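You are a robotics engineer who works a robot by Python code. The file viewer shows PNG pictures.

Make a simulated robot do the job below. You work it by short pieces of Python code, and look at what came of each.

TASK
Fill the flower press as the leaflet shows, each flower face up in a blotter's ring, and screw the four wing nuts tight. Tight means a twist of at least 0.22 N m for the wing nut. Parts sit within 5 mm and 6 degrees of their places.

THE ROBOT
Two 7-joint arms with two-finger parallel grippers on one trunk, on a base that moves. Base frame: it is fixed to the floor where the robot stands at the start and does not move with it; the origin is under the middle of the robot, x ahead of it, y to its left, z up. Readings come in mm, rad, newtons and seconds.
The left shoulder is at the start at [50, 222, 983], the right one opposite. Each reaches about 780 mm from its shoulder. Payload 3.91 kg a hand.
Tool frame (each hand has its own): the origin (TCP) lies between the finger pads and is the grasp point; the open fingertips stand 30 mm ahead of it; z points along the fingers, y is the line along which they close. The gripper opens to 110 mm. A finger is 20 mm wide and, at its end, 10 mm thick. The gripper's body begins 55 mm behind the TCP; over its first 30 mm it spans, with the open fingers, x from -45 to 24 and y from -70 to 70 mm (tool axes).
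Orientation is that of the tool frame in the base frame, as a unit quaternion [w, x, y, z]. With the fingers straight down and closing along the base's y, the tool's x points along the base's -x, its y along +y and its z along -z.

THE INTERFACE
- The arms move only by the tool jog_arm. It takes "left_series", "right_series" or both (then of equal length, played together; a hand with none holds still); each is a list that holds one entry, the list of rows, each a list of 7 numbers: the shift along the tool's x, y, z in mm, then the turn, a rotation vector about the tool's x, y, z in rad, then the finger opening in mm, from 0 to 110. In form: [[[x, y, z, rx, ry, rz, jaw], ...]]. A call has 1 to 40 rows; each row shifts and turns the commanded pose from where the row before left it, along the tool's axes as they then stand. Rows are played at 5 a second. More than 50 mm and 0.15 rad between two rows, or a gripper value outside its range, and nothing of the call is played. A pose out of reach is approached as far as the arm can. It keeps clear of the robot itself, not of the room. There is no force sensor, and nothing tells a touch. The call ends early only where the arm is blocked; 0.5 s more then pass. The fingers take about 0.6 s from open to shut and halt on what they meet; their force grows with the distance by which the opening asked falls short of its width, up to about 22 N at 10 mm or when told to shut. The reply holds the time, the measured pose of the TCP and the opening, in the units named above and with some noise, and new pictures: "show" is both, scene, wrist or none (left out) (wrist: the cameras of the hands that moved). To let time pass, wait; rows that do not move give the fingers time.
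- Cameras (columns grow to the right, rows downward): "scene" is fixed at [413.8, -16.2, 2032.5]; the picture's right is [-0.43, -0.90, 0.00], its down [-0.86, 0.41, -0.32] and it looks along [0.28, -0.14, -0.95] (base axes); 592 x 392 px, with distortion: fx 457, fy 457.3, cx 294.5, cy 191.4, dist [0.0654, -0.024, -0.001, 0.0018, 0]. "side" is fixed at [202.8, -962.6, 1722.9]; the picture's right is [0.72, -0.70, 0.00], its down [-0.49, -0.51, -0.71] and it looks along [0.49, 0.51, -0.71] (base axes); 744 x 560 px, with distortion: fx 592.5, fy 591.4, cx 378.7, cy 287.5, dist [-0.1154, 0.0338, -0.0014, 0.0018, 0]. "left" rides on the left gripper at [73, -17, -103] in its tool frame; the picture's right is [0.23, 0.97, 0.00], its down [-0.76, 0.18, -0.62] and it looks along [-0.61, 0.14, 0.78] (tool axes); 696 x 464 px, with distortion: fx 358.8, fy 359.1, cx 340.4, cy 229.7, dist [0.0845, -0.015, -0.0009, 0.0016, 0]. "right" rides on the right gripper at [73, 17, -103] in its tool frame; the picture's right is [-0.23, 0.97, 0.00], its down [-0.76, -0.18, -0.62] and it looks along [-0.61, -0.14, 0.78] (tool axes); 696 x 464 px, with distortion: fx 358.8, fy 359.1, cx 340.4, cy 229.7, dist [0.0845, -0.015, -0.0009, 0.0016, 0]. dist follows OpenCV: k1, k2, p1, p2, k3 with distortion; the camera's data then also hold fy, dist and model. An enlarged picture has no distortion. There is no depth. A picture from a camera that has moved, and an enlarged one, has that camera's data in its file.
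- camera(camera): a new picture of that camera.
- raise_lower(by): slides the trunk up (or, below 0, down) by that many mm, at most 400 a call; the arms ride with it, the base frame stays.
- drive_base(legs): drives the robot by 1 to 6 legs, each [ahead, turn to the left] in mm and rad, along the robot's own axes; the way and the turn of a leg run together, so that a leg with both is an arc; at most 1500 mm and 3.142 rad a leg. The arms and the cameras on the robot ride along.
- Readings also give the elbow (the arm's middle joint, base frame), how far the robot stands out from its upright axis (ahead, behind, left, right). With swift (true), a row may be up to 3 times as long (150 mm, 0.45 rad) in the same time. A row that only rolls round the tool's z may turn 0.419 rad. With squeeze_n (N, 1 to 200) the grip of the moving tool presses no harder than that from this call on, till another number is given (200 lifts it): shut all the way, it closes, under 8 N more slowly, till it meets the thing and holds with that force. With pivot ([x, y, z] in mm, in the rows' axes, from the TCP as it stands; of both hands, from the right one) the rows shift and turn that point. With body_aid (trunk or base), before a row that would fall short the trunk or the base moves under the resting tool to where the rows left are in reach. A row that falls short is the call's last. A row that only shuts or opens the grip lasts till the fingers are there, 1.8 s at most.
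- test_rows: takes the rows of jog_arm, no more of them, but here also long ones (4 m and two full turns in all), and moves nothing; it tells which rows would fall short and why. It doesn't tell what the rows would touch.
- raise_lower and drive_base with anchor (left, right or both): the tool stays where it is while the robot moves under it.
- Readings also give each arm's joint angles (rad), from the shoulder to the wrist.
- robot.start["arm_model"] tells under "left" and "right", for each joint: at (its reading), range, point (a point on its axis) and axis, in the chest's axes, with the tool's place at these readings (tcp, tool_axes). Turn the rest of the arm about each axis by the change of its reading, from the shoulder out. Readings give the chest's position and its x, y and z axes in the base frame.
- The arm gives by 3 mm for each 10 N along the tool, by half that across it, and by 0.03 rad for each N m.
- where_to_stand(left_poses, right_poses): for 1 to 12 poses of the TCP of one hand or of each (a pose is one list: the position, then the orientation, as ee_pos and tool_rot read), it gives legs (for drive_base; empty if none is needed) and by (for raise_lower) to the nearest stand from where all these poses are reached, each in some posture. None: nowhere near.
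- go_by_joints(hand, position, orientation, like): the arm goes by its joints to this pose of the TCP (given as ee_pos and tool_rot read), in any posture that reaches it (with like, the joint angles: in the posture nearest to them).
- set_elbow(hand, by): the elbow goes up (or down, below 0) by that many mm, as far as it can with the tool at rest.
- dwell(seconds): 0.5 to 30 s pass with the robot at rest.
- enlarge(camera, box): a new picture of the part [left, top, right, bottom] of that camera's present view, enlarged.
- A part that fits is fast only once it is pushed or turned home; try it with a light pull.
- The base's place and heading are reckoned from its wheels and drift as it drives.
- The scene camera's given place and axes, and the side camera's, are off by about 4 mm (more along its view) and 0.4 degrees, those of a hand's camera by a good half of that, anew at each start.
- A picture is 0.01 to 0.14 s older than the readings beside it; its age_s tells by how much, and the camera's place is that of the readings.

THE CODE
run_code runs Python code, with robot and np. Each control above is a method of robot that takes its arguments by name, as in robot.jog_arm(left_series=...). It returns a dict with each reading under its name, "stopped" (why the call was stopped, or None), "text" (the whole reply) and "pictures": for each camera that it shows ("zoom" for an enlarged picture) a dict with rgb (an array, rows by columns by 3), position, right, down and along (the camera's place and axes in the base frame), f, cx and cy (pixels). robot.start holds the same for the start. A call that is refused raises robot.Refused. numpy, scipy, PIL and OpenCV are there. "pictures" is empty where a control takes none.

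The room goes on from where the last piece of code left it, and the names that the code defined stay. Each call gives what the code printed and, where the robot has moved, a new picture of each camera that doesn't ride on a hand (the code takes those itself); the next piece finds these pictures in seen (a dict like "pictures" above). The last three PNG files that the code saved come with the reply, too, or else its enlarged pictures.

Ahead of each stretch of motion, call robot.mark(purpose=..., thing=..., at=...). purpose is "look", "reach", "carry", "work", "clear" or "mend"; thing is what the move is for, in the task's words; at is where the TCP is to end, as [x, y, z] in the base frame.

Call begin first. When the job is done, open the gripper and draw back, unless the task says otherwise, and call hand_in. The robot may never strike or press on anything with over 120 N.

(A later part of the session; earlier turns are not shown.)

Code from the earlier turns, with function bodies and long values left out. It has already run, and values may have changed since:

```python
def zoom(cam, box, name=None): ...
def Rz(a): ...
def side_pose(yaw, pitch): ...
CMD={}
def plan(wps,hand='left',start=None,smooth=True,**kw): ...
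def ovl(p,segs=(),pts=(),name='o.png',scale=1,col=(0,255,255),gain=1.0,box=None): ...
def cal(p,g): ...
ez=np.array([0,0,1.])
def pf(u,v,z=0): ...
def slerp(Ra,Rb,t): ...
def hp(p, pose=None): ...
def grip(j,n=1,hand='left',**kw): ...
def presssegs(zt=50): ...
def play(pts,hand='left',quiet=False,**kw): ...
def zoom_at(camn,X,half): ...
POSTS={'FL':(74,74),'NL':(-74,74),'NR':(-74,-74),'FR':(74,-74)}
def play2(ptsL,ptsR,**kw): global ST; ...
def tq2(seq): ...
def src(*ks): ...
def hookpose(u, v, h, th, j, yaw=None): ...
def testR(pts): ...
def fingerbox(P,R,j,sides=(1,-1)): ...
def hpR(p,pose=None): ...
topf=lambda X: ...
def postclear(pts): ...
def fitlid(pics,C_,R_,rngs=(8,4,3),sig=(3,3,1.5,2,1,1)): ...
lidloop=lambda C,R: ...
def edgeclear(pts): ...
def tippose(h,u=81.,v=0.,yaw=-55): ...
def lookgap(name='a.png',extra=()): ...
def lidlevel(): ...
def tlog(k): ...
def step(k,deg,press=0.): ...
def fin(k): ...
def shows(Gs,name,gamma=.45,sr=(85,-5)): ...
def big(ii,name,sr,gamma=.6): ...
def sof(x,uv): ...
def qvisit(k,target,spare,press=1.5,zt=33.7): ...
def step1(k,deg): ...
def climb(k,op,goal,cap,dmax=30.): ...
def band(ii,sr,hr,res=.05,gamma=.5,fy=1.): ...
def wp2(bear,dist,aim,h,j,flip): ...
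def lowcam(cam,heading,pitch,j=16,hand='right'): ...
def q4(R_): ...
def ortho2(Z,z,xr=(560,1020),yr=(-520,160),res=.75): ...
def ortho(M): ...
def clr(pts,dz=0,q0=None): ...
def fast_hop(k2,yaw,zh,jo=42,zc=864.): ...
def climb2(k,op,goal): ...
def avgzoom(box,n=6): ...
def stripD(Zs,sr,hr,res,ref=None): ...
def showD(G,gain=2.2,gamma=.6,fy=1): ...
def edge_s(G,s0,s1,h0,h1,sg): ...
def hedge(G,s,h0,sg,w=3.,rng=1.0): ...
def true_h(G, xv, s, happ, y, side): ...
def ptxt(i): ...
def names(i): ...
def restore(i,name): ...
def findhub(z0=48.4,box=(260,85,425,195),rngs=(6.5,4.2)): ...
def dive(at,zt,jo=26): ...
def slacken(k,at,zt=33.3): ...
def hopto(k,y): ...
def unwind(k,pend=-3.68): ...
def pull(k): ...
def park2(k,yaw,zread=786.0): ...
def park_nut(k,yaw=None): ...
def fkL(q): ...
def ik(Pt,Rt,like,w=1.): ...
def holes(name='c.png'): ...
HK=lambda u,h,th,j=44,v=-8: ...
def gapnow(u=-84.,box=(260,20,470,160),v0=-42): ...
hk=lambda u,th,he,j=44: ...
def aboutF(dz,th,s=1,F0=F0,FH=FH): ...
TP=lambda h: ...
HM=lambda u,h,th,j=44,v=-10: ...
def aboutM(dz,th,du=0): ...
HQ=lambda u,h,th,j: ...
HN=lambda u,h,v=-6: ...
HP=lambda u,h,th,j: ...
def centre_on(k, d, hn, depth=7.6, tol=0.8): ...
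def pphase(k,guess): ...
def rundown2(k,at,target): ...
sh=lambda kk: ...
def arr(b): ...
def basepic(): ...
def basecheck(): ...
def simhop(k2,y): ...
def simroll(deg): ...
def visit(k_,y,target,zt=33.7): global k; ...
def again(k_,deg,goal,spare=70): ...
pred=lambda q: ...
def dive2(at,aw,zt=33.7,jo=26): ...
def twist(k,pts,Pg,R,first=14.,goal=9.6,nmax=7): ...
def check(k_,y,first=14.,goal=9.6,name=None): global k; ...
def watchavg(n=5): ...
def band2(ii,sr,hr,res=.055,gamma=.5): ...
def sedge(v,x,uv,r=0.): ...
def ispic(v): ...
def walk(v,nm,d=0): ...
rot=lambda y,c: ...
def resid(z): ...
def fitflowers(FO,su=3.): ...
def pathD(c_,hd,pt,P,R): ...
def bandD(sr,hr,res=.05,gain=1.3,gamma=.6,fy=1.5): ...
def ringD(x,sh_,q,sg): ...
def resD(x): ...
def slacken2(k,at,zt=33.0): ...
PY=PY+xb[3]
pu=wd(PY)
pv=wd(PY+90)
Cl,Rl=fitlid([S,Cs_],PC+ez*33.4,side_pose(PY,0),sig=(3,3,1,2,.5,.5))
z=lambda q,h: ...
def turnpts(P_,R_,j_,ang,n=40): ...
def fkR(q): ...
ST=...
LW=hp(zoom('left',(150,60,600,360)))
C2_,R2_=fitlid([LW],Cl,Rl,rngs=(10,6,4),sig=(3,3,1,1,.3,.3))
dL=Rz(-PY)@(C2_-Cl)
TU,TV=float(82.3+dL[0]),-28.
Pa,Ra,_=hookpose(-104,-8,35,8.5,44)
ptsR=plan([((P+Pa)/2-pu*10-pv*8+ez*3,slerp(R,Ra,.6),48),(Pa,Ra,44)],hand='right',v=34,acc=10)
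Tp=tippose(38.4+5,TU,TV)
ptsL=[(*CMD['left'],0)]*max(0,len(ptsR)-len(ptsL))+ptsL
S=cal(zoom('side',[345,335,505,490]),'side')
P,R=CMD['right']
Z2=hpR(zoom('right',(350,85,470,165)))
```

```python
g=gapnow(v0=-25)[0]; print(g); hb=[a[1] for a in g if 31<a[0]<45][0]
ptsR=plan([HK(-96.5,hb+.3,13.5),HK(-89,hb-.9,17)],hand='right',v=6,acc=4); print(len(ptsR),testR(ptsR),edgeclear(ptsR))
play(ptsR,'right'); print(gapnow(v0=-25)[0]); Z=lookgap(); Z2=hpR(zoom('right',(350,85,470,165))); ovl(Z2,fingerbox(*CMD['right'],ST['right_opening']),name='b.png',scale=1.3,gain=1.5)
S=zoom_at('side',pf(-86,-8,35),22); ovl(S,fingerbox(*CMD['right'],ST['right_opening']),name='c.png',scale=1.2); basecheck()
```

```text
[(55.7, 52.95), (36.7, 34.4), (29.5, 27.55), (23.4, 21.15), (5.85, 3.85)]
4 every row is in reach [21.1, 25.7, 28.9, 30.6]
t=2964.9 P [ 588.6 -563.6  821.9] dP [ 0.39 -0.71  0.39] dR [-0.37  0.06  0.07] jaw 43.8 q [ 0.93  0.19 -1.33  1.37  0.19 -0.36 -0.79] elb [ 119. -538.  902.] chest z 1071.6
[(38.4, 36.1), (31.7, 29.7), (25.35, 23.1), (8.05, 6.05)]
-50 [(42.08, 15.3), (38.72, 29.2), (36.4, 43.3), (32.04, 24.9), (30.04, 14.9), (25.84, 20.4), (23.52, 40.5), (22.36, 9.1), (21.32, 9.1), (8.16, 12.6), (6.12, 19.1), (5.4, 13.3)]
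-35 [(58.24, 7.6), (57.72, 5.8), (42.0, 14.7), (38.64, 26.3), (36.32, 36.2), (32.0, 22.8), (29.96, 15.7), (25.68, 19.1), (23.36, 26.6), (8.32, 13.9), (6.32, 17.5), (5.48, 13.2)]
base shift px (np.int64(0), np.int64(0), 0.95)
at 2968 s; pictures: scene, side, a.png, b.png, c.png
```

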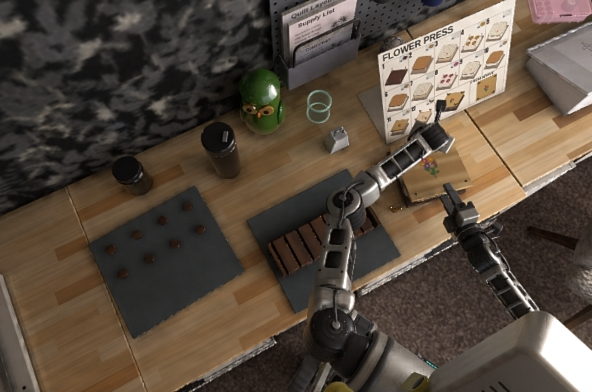

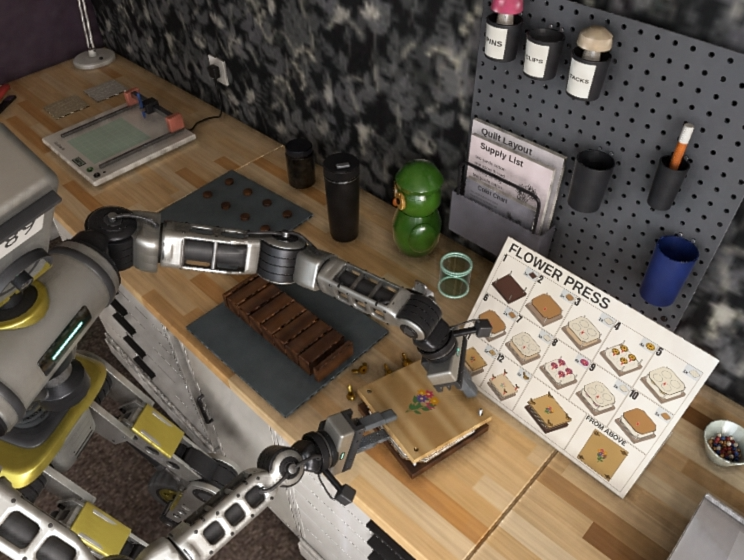

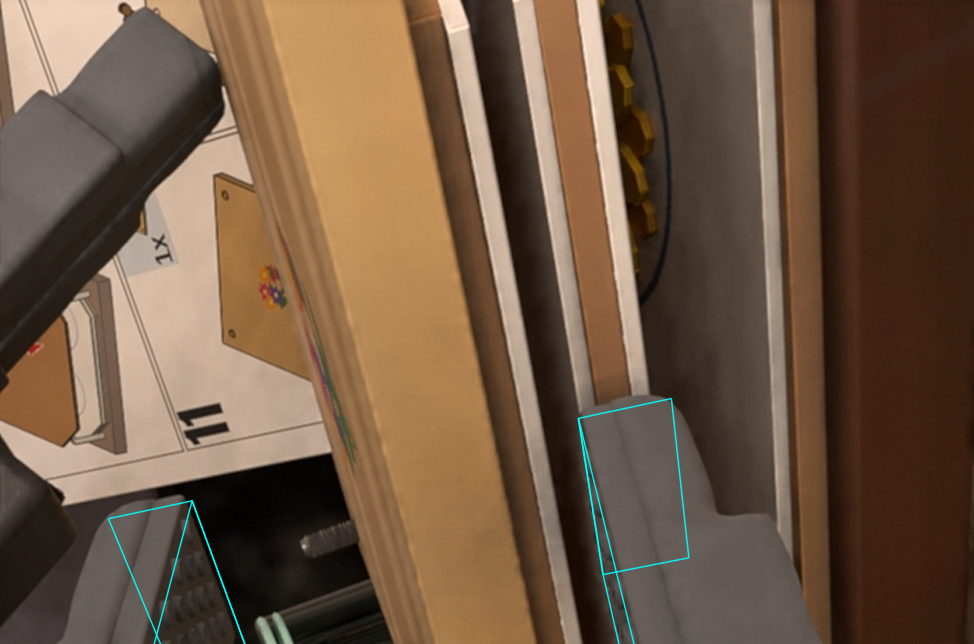

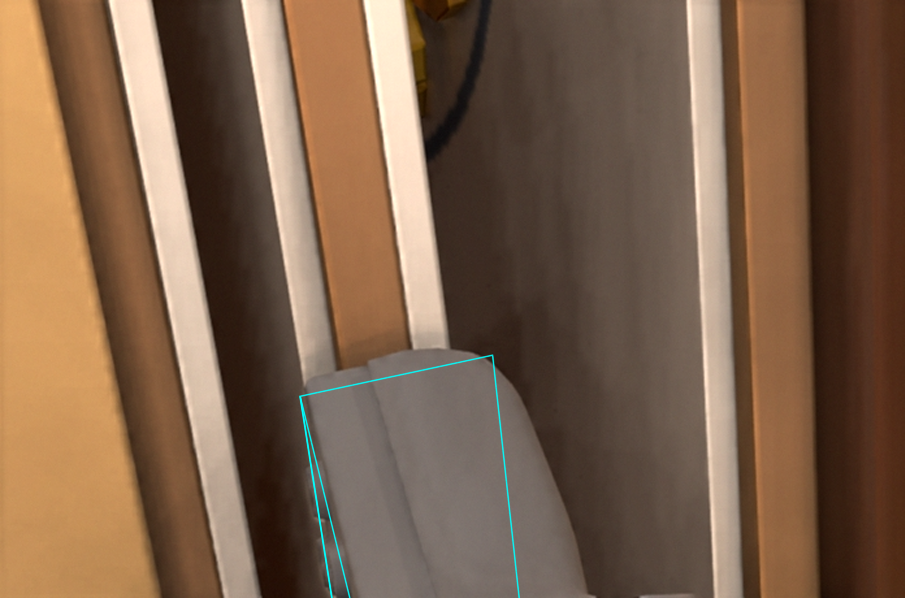

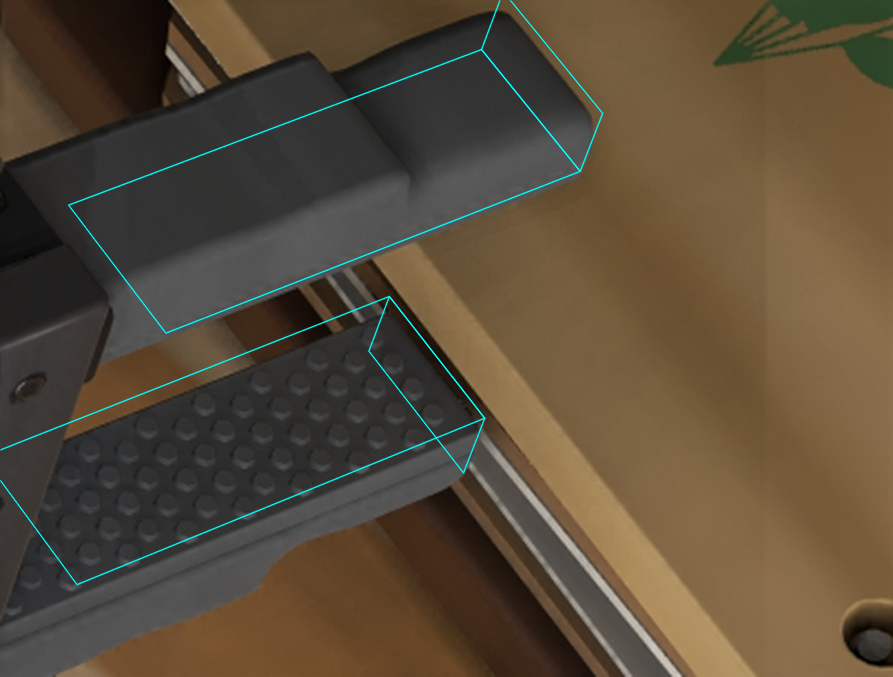

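```python
P,R=CMD['right']; CMD['right']=(P-ez*2.2,R)
play([HK(-88.3,32.3,17),HK(-87,33.0,17),HK(-85.3,33.0,17),HK(-83.6,32.8,17),HK(-82.2,32.5,17),HK(-81.0,32.2,17)],'right')
print(gapnow(v0=-25)[0]); Z=lookgap(); Z2=hpR(zoom('right',(350,85,470,165))); ovl(Z2,fingerbox(*CMD['right'],ST['right_opening']),name='b.png',scale=1.3,gain=1.5)
S=zoom_at('side',pf(-86,-8,35),22); ovl(S,fingerbox(*CMD['right'],ST['right_opening']),name='c.png',scale=1.2); basecheck()
```

```text
t=2968.9 P [ 595.1 -563.7  821.9] dP [-0.99  0.57  1.69] dR [-0.05  0.32  0.08] jaw 44.3 q [ 0.95  0.17 -1.34  1.34  0.21 -0.36 -0.79] elb [ 129. -540.  903.] chest z 1071.6
[(35.55, 33.3), (29.75, 27.75), (23.35, 21.15), (7.95, 6.0)]
-50 [(38.92, 15.5), (35.76, 31.4), (33.44, 40.3), (29.88, 26.2), (27.92, 17.0), (23.68, 25.0), (21.4, 33.2), (18.72, 9.2), (18.28, 10.2), (7.96, 14.9), (6.0, 20.2), (5.2, 14.9)]
-35 [(59.36, 6.2), (38.92, 15.7), (35.76, 27.5), (33.44, 37.2), (29.96, 24.0), (27.96, 17.3), (27.68, 13.1), (23.64, 23.4), (21.36, 33.4), (8.16, 15.4), (6.2, 19.1), (5.28, 12.3)]
base shift px (np.int64(0), np.int64(0), 0.95)
at 2969 s; pictures: scene, side, a.png, b.png, c.png
```

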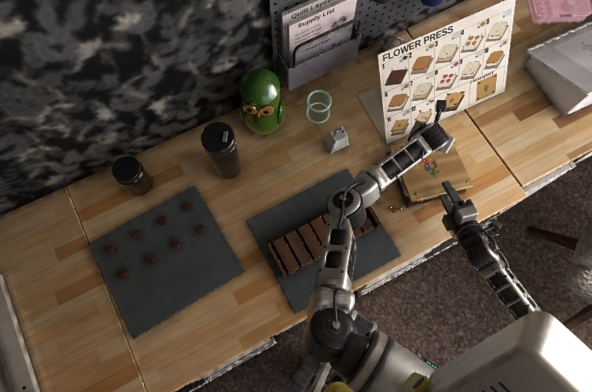

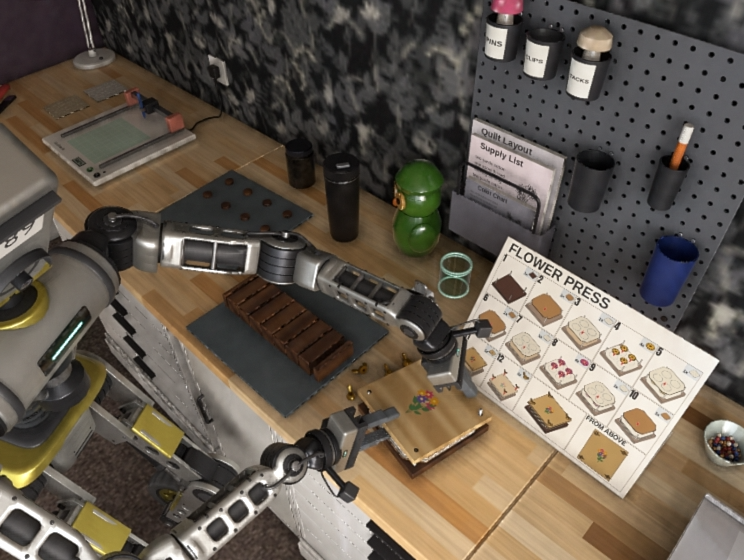

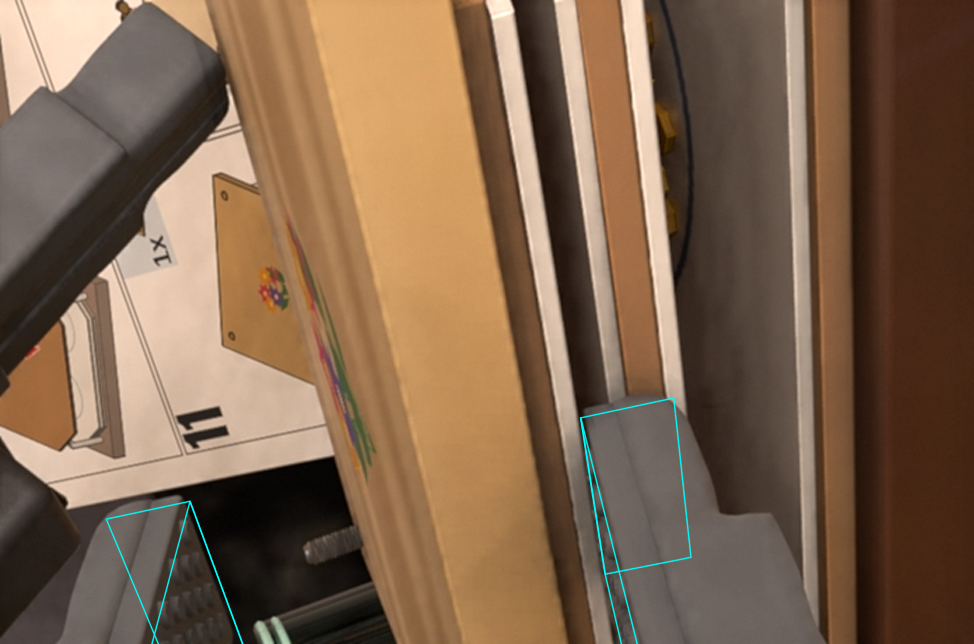

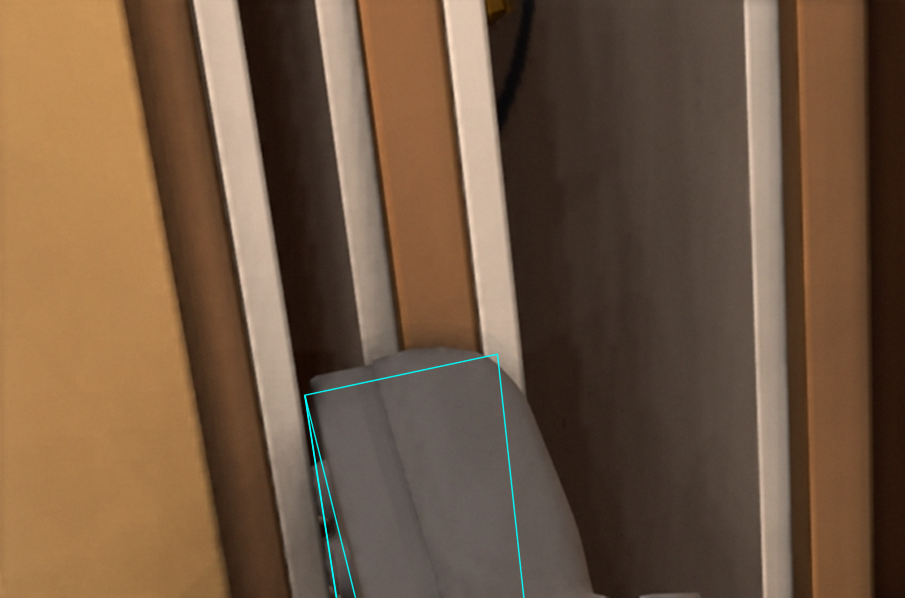

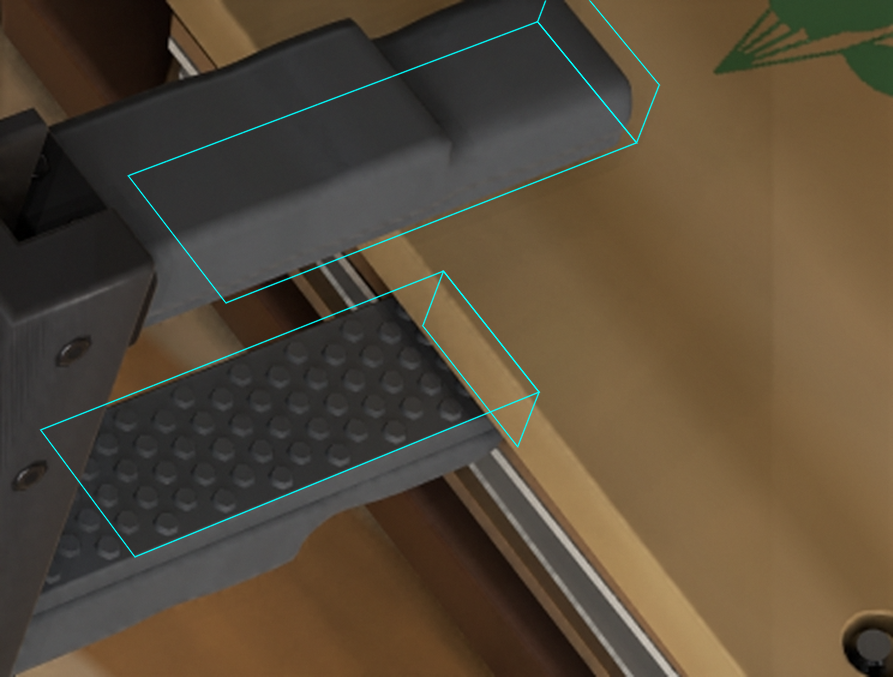

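```python
ptsR=[HK(-80.3,32.2,17),HK(-79.8,32.2,17)]
ptsL=[tippose(31.5,TU-.8,TV)]*2+[tippose(h,TU+du,TV) for h,du in((32.4,-.8),(33.4,-.8),(34.5,-.8),(35.6,-.8),(36.7,-.8),(37.7,-.8),(38.5,-.8))]
play2(ptsL,ptsR)
print(gapnow(v0=-25)[0]); holes(); print(gapnow(v0=-25)[0]); Z=lookgap()
S=zoom_at('side',pf(-86,-8,35),22); ovl(S,fingerbox(*CMD['right'],ST['right_opening']),name='b.png',scale=1.2); basecheck()
```

```text
left 2971.1 [ 769.8 -611.3  828.5] [-0.9  -0.72  0.82] [ 0.03  0.28 -0.31] 0.0 [1.25, 0.438, -1.124, 0.853, 0.934, -1.126, -2.686]
right 2971.1 [ 595.6 -562.6  821.2] [-1.67  1.87  0.99] [-0.03  0.43  0.2 ] 44.3 [0.955, 0.166, -1.344, 1.328, 0.216, -0.354, -0.787]
[(35.9, 33.65), (30.1, 28.15), (23.9, 21.75), (8.95, 7.0)]
[(35.9, 33.65), (30.1, 28.15), (23.9, 21.75), (8.95, 7.0)]
-50 [(39.12, 17.0), (36.16, 29.7), (33.88, 39.6), (30.32, 25.5), (28.36, 9.6), (24.24, 25.4), (22.08, 28.7), (19.76, 10.8), (19.36, 12.1), (9.08, 14.8), (7.12, 17.0), (6.04, 15.1)]
-35 [(60.68, 7.9), (59.2, 5.5), (39.08, 16.9), (36.12, 26.7), (33.84, 36.7), (30.32, 23.3), (28.36, 13.3), (24.16, 23.0), (21.96, 30.6), (9.2, 13.7), (7.28, 15.8), (6.08, 10.4)]
base shift px (np.int64(3), np.int64(1), 0.91)
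at 2971 s; pictures: scene, side, c.png, a.png, b.png
```

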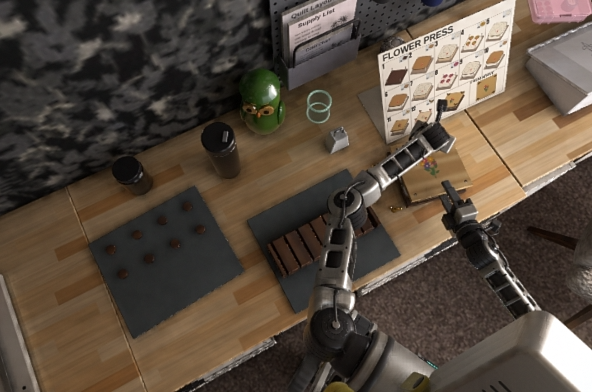

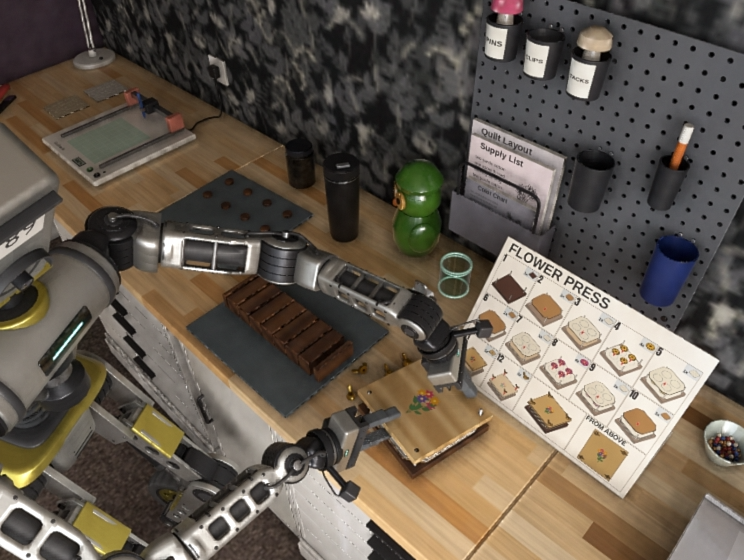

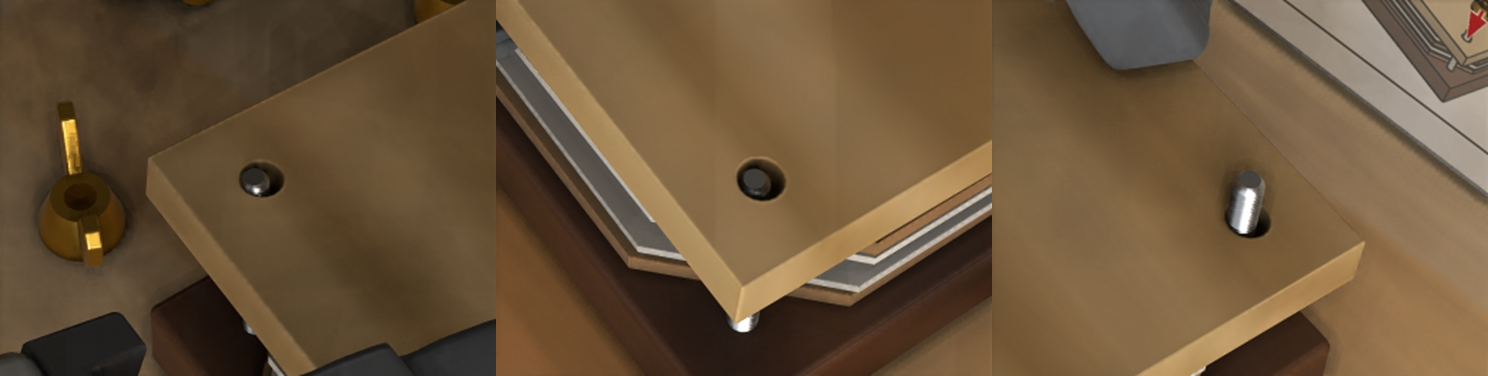

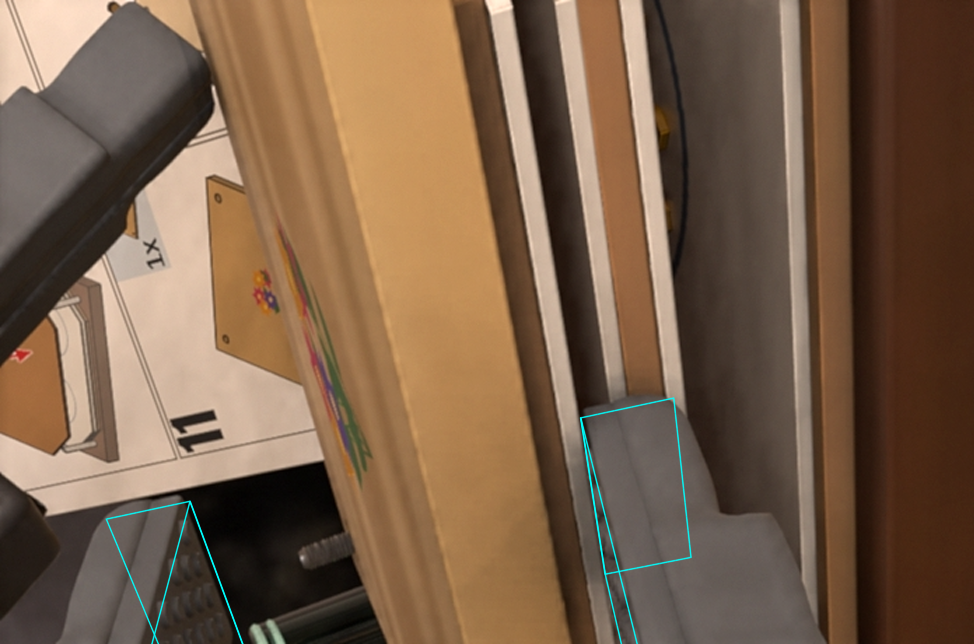

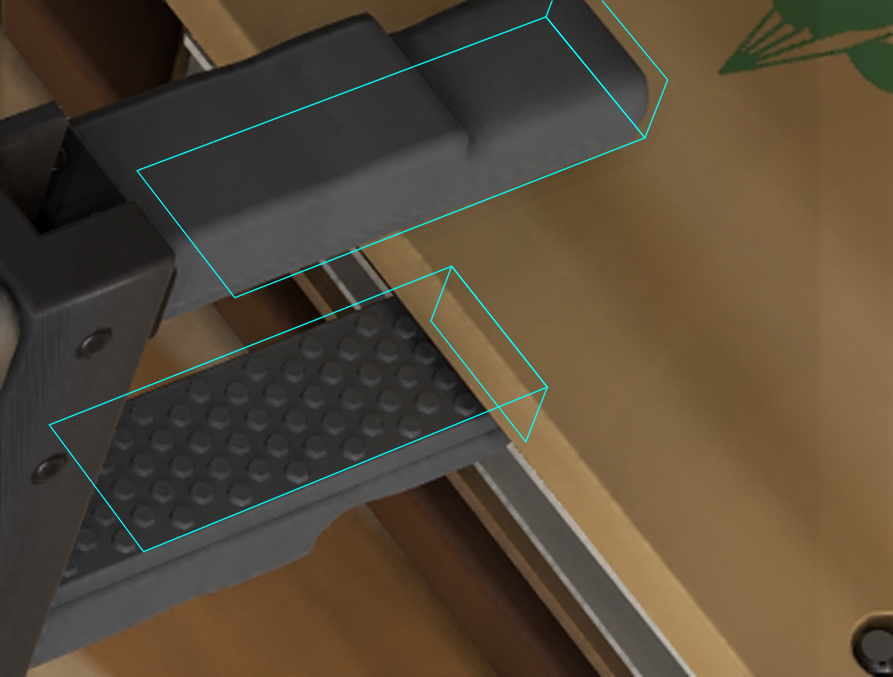

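```python
play([HK(-79.9,33.0,17.3),HK(-80.1,33.9,17.7),HK(-80.4,34.7,18.1),HK(-80.7,35.2,18.4)],'right')
print(gapnow(v0=-25)[0]); holes(); print(gapnow(v0=-25)[0]); Z=lookgap()
Z2=hpR(zoom('right',(350,85,470,165))); ovl(Z2,fingerbox(*CMD['right'],ST['right_opening']),name='b.png',scale=1.3,gain=1.8); basecheck()
```

```text
t=2972.3 P [ 596.8 -563.2  825.4] dP [-0.31  1.24  1.66] dR [-0.01  0.38 -0.01] jaw 44.3 q [ 0.99  0.17 -1.36  1.33  0.26 -0.38 -0.79] elb [ 135. -545.  915.] chest z 1072.0
[(38.9, 36.65), (32.85, 30.85), (26.65, 24.45), (7.8, 5.85)]
[(38.9, 36.65), (32.85, 30.85), (26.65, 24.45), (7.8, 5.85)]
-50 [(42.4, 16.6), (39.44, 27.6), (37.16, 33.9), (33.28, 23.7), (31.32, 9.0), (27.28, 22.6), (25.0, 39.4), (22.64, 6.6), (19.88, 9.9), (19.44, 9.8), (8.04, 12.2), (6.08, 18.9)]
-35 [(61.12, 5.3), (60.72, 7.4), (59.76, 6.2), (42.2, 16.2), (39.2, 25.6), (36.92, 33.5), (33.16, 21.7), (31.16, 10.0), (27.04, 20.8), (24.8, 25.9), (8.12, 12.3), (6.16, 15.7)]
base shift px (np.int64(5), np.int64(1), 0.9)
at 2972 s; pictures: scene, side, c.png, a.png, b.png
```

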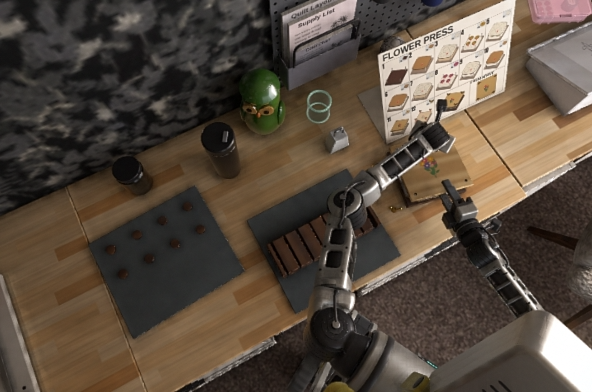

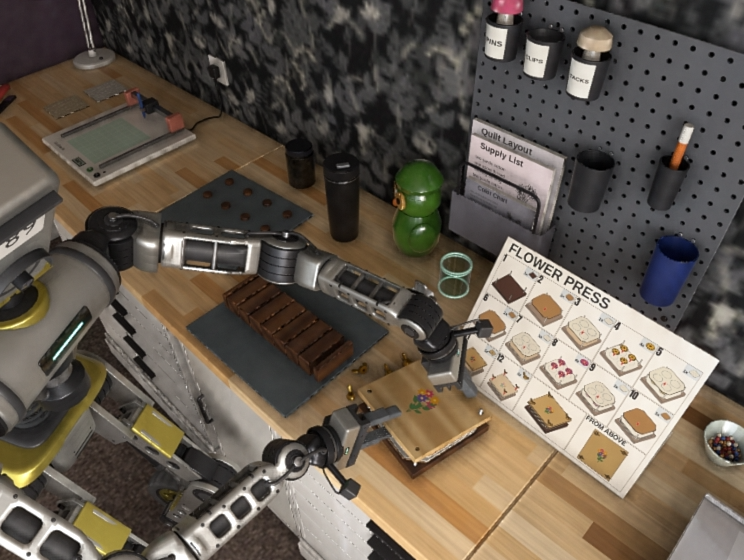

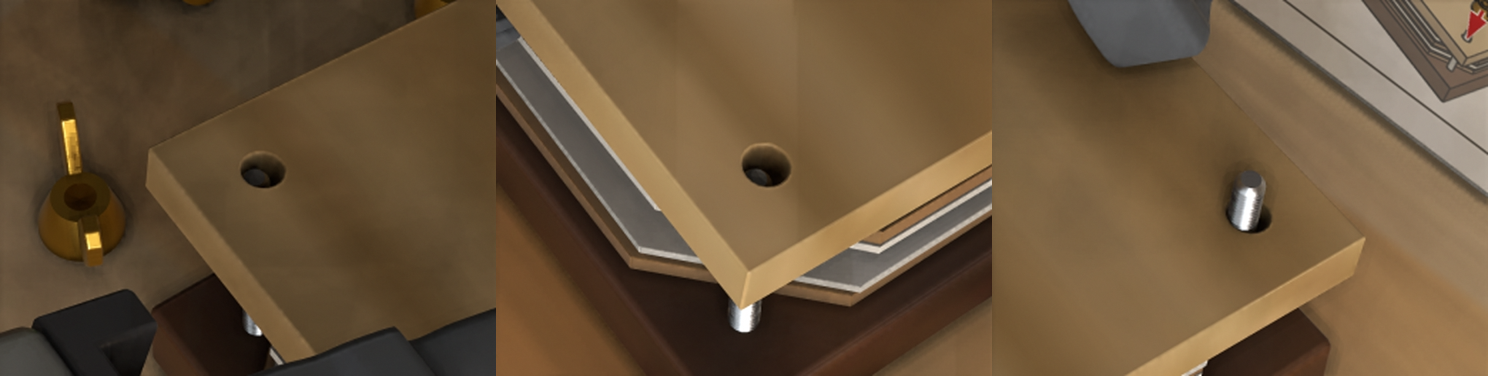

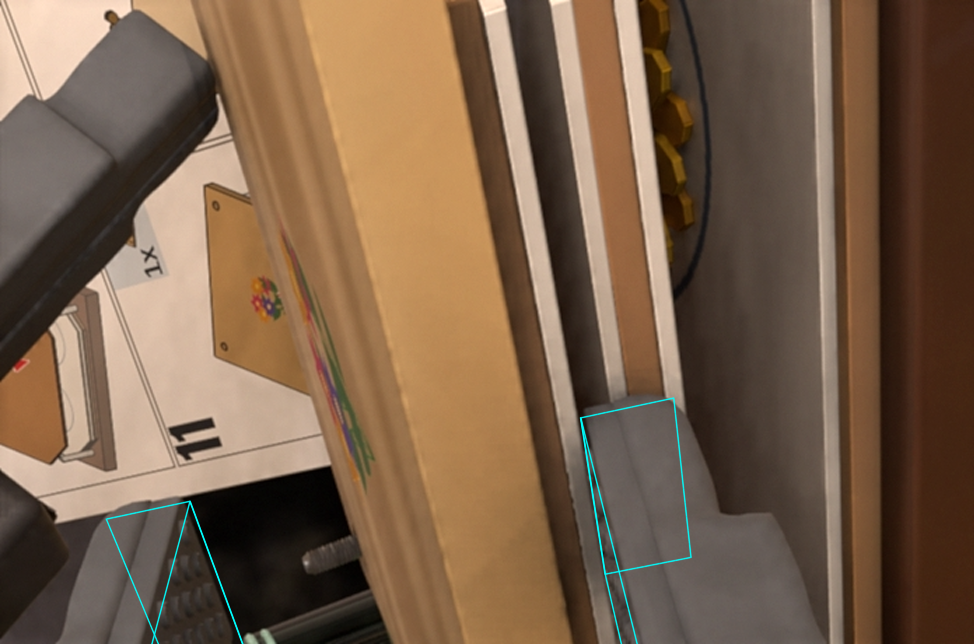

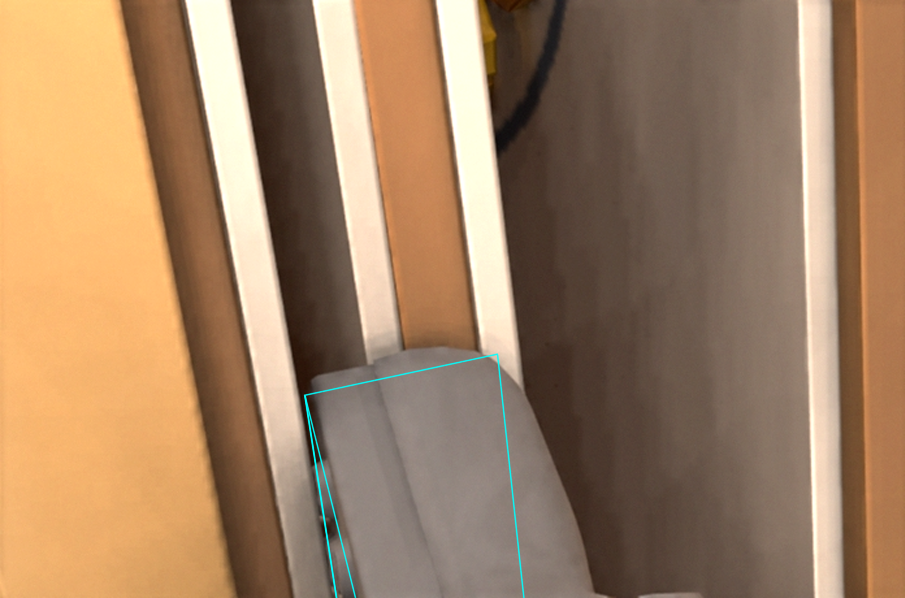

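```python
play([HK(-81.1,35.35,18.5),HK(-81.6,35.5,18.6),HK(-82.0,35.6,18.7),HK(-82.2,35.65,18.7)],'right')
print(gapnow(v0=-25)[0]); holes(); print(gapnow(v0=-25)[0]); Z=lookgap()
Z2=hpR(zoom('right',(350,85,470,165))); ovl(Z2,fingerbox(*CMD['right'],ST['right_opening']),name='b.png',scale=1.3,gain=1.8); basecheck()
```

```text
t=2973.7 P [ 594.5 -564.8  827.9] dP [-1.29 -0.59  3.59] dR [-0.19 -0.15  0.02] jaw 44.1 q [ 0.99  0.17 -1.36  1.35  0.26 -0.38 -0.79] elb [ 130. -544.  910.] chest z 1072.0
[(38.9, 36.65), (17.7, 15.75), (11.55, 9.35), (6.2, 4.25)]
[(54.45, 51.9), (38.85, 36.6), (17.75, 15.8), (11.55, 9.4), (6.2, 4.25)]
-50 [(42.12, 16.0), (39.12, 29.8), (36.76, 46.2), (32.44, 7.4), (31.6, 4.8), (28.16, 9.2), (27.76, 10.0), (17.88, 16.6), (15.88, 10.5), (11.96, 19.0), (9.8, 25.1), (6.36, 13.8)]
-35 [(61.68, 6.0), (60.44, 8.0), (59.56, 6.5), (42.12, 14.5), (39.08, 27.0), (36.72, 36.4), (35.44, 5.7), (18.0, 16.6), (16.04, 9.2), (11.92, 19.1), (9.72, 23.6), (6.48, 14.6)]
base shift px (np.int64(5), np.int64(1), 0.91)
at 2974 s; pictures: scene, side, c.png, a.png, b.png
```

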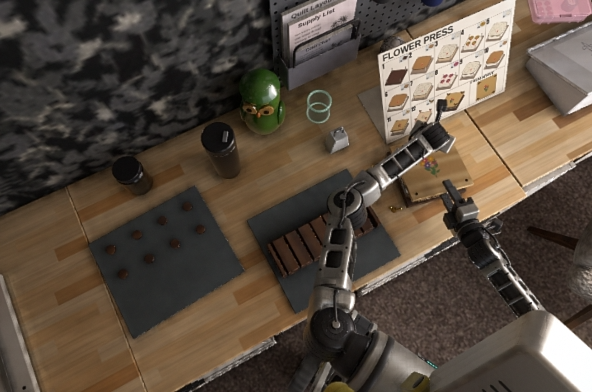

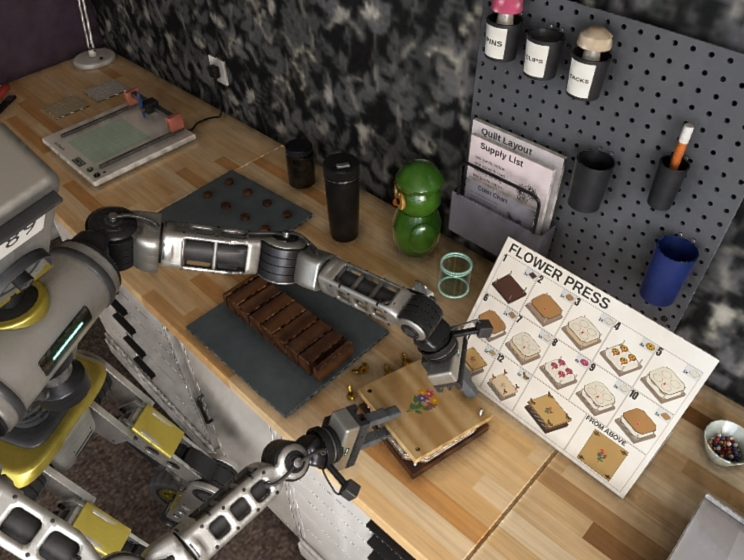

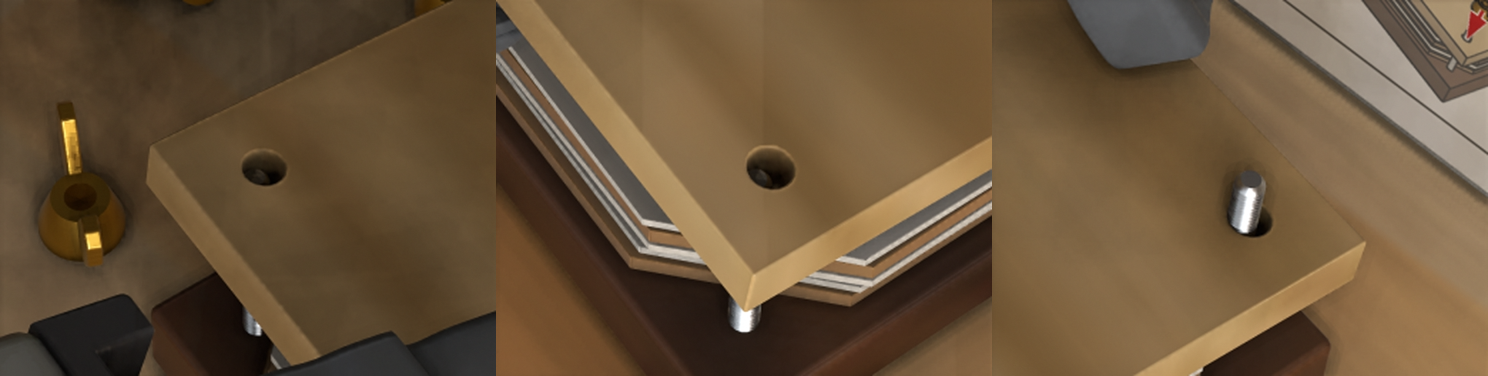

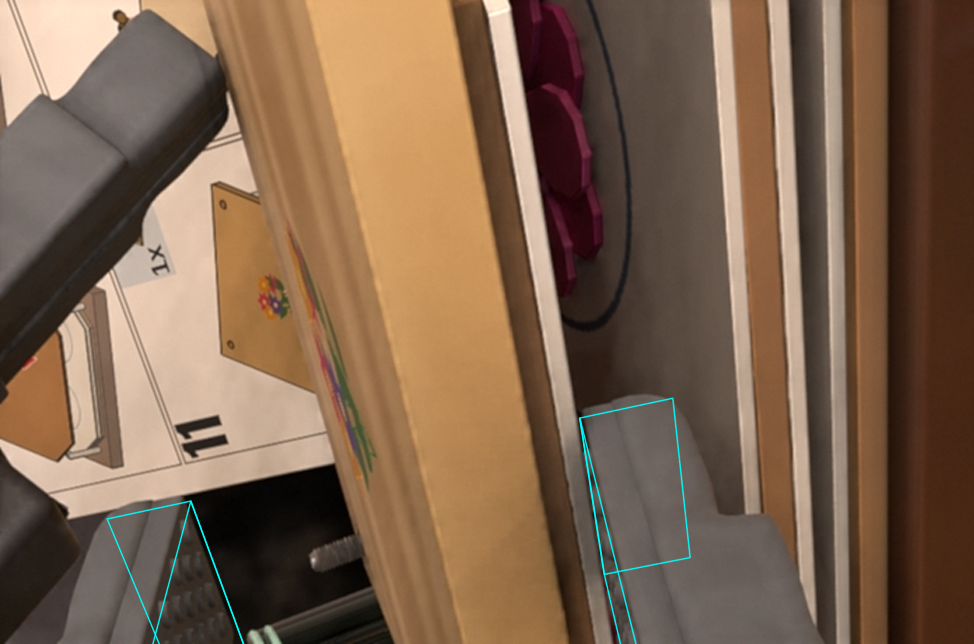

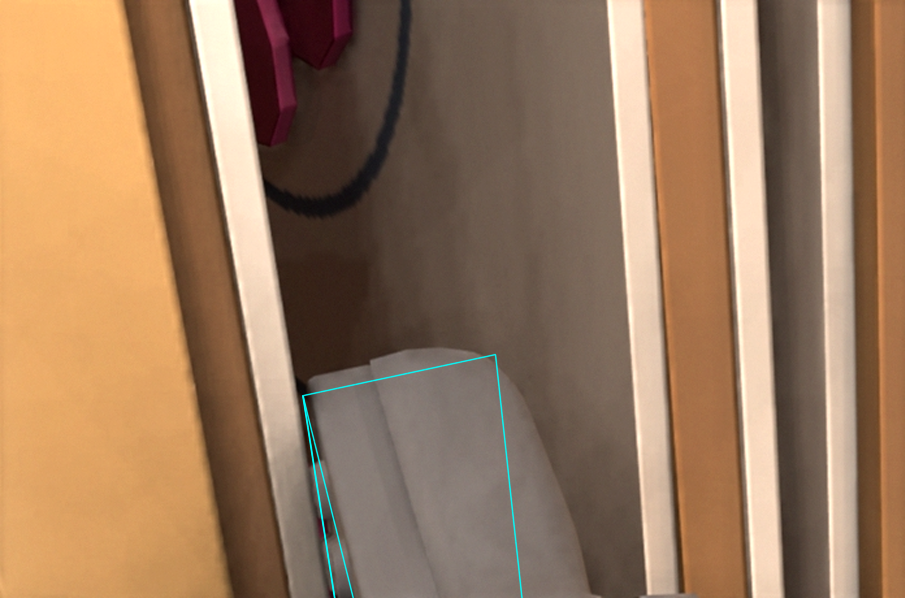

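```python
hk=lambda u,th,hp_,j=44:HK(u,hp_-(u+84)*np.tan(np.radians(th)),th,j)
ptsR=[hk(*a) for a in((-81.4,17.5,36.5),(-79.8,15.8,36.8),(-77.8,14,37.2),(-75.3,12.3,37.6),(-72.5,10.7,38),(-69.5,9.3,38.4),(-66.6,8.3,38.7),(-64.1,7.6,38.9),(-62.1,7.3,39),(-60.8,7.2,39))]
print(testR(ptsR),edgeclear(ptsR)); assert min(edgeclear(ptsR))>0; play(ptsR,'right')
Z=lookgap(); print(gapnow()[0]); holes(); S=cal(zoom('side',[345,335,505,490]),'side'); ovl(S,presssegs(49.5)[:4]+fingerbox(*CMD['right'],44),name='b.png',scale=1.2); basecheck()
```

```text
every row is in reach [33.7, 30.8, 27.8, 25.1, 22.6, 20.6, 19.1, 18.1, 17.6, 17.3]
t=2976.2 P [ 611.2 -566.9  822.9] dP [-0.11  0.03  3.04] dR [-0.05  0.46  0.22] jaw 44.0 q [ 0.8   0.07 -1.15  1.2  -0.02 -0.15 -0.81] elb [ 140. -501.  870.] chest z 1072.0
-50 [(45.24, 18.0), (41.6, 36.5), (39.4, 51.8), (28.12, 13.3), (27.16, 15.7), (24.4, 14.0), (24.12, 14.3), (17.12, 17.7), (11.24, 31.7), (9.12, 36.7), (5.68, 18.3), (5.16, 108.6)]
-35 [(57.72, 5.8), (45.24, 15.6), (41.6, 30.9), (39.44, 34.5), (28.8, 3.5), (25.0, 4.0), (17.28, 19.7), (15.36, 10.6), (11.28, 24.1), (9.12, 32.3), (7.56, 4.0), (5.8, 19.0)]
[(41.5, 39.35), (16.95, 15.05)]
base shift px (np.int64(5), np.int64(1), 0.91)
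at 2976 s; pictures: scene, side, a.png, c.png, b.png
```

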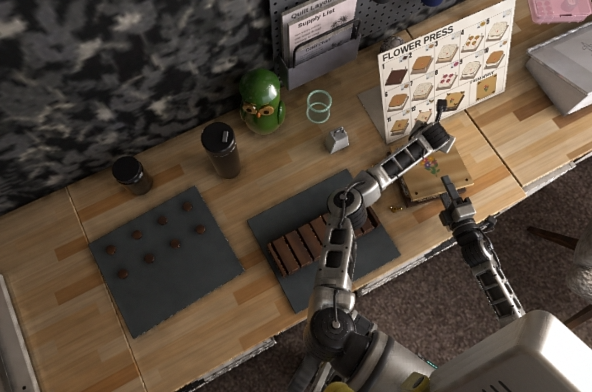

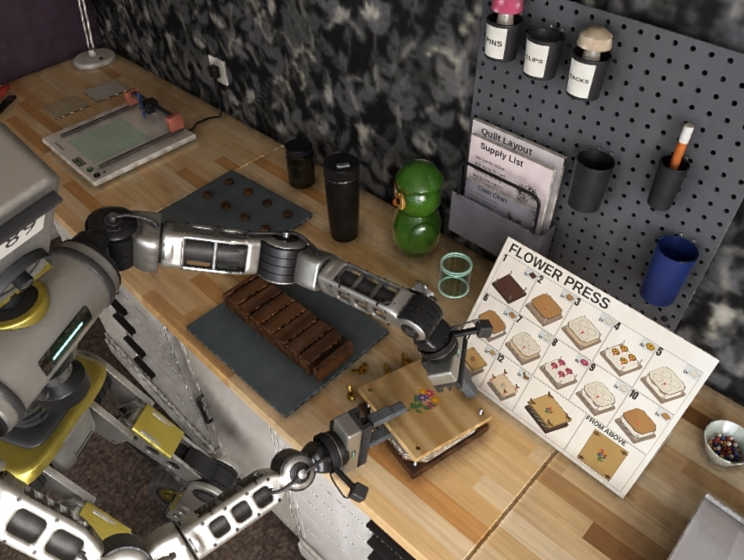

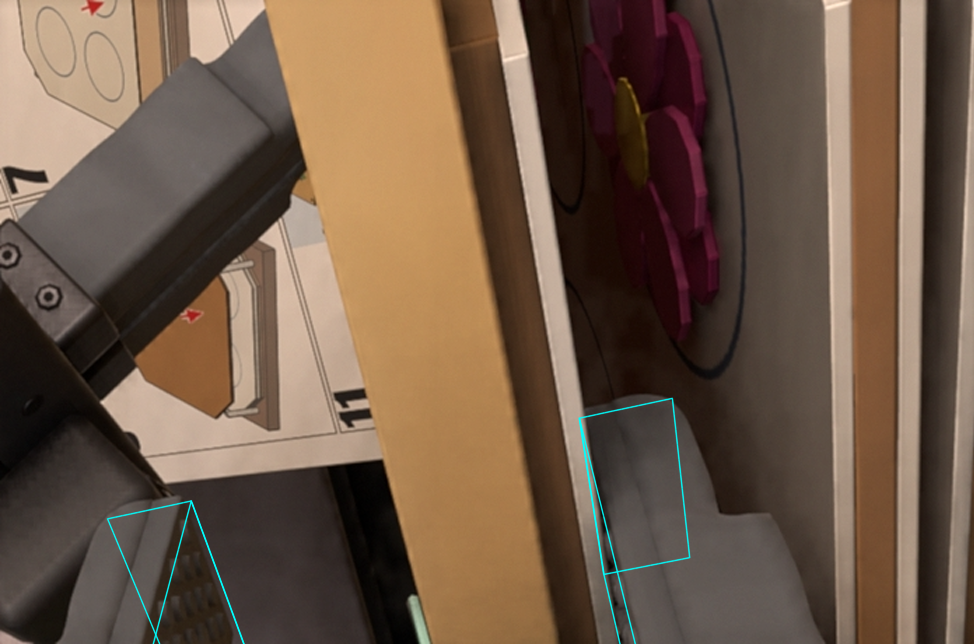

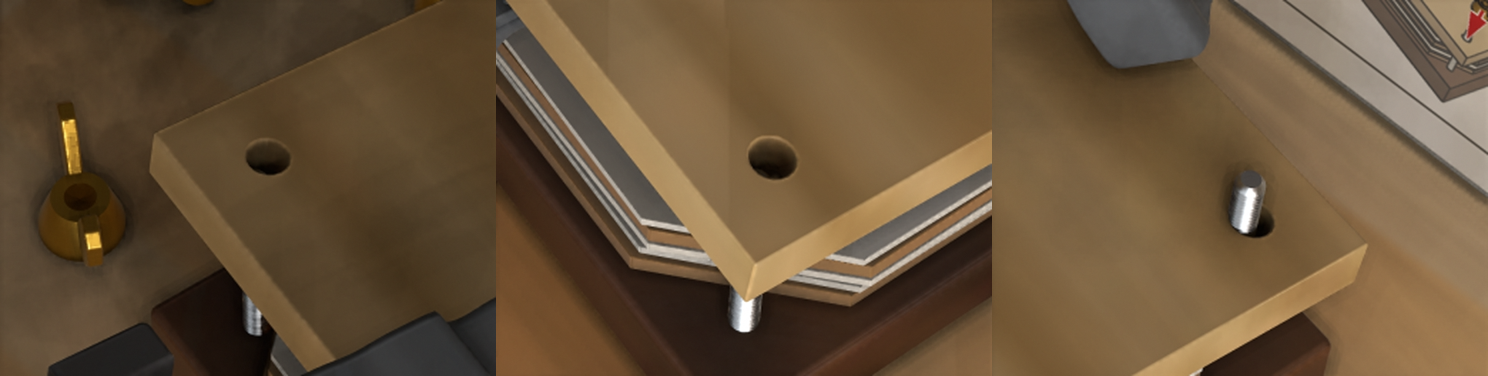

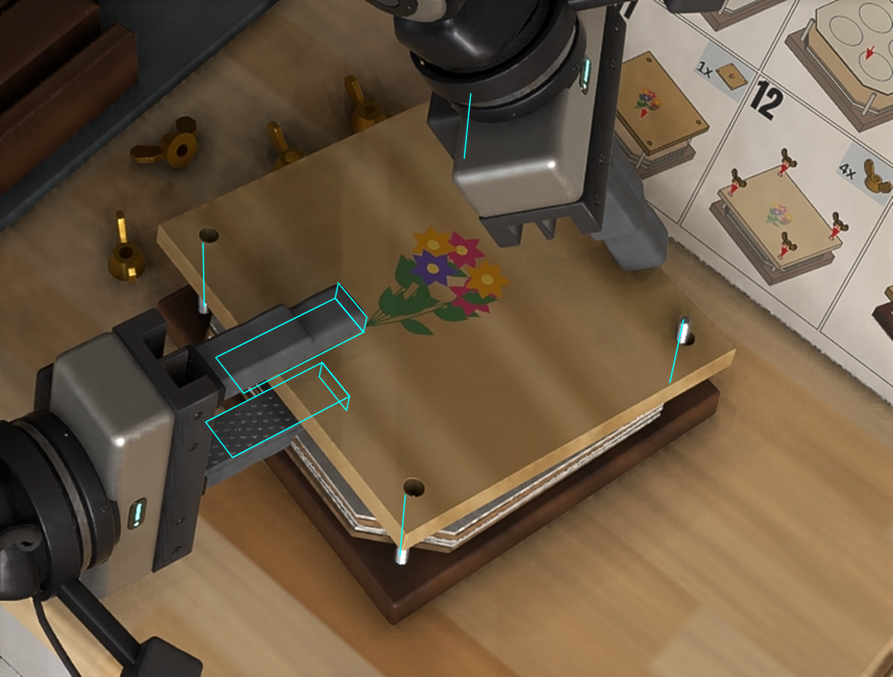

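```python
hs_=39.0-(23.2)*np.tan(np.radians(7.2))-.35
ptsR=[HK(-60.8,hs_+d,7.2,j) for j,d in((41,.35),(36,.35),(30.5,.35),(25.5,.3),(21.5,.25),(19,.15))]; Pg,Rg,_=HK(-60.8,hs_,7.2,17.3); ptsR+=[(Pg,Rg,16),(Pg,Rg,0)]
ptsL=[tippose(41,TU-.8,TV)]+plan([tippose(134,78,1)],start=tippose(41,TU-.8,TV),v=26,acc=7)
print(len(ptsL),len(ptsR),tq2(ptsL),postclear(ptsL),edgeclear([(p[0],p[1],max(p[2],17.3)) for p in ptsR])); play2(ptsL,ptsR,squeeze_n=200); grip(0,1,'right')
Z=lookgap(); S=cal(zoom('side',[345,335,505,490]),'side'); Cs_=cal(zoom('scene',[385,120,495,215]),'scene')
LW=hp(zoom('left',(150,30,660,370)))
C2_,R2_=fitlid([S,Cs_],pf(2.5,-1,39.5),side_pose(PY-.3,7.2),rngs=(8,4,3),sig=(1.5,1.5,2,.7,1,.5)); print(topf(C2_))
holes('b.png'); ovl(LW,presssegs(49.5)[:4]+lidloop(C2_,R2_),name='c.png',scale=1.2); basecheck()
print({q:(topf(C2_+R2_@[-b*np.sign((R2_[:,0]@pv))*-1,0,a])-[a,b,0]).round(1) for q,(a,b) in POSTS.items()})
```

```text
8 8 every row is in reach 26.4 [15.8, 13.3, 10.6, 8.1, 6.0, 4.7, 3.7, 3.7]
left 2978.1 [ 774.  -581.2  922.9] [ 1.45  0.26 -0.28] [ 0.21  0.22 -0.11] 0.0 [1.356, 0.576, -1.07, 1.089, 0.984, -1.354, -2.653]
right 2978.1 [ 610. -566.  810.] [0.34 0.64 3.74] [-0.03  0.17  0.16] 17.2 [0.764, 0.059, -1.127, 1.166, -0.051, -0.115, -0.817]
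t=2978.4 P [ 610.  -566.1  810. ] dP [0.34 0.54 3.74] dR [-0.07  0.23  0.22] jaw 17.2 q [ 0.77  0.06 -1.13  1.17 -0.05 -0.12 -0.81] elb [ 141. -495.  865.] chest z 1072.0
-50 [(40.48, 31.8), (38.44, 17.7), (33.76, 11.2), (33.48, 14.4), (24.84, 11.6), (23.8, 24.7), (21.56, 12.6), (21.32, 13.3), (16.68, 20.0), (10.8, 28.0), (8.68, 38.1), (5.2, 18.4)]
-35 [(45.12, 9.9), (44.24, 7.8), (40.52, 27.2), (38.44, 17.6), (33.52, 8.4), (32.0, 10.6), (31.4, 11.1), (16.8, 19.7), (14.92, 10.4), (10.84, 27.3), (8.72, 30.2), (5.32, 20.7)]
fit [-1.98 -0.17  0.43  0.57 -0.07  0.14] n [187, 136] med 0.47
lid [ 699.49 -575.78  798.13] yaw -9.66 tilt 7.27 roll 0.14
[ 0.58 -1.51 39.93]
base shift px (np.int64(5), np.int64(1), 0.9)
{'FL': array([-0.3, -1.2, 30.8]), 'NL': array([ 0.9, -1.9, 49.5]), 'NR': array([ 1.5, -1.8, 49.1]), 'FR': array([ 0.3, -1.2, 30.4])}
at 2983 s; pictures: scene, side, a.png, b.png, c.png
```

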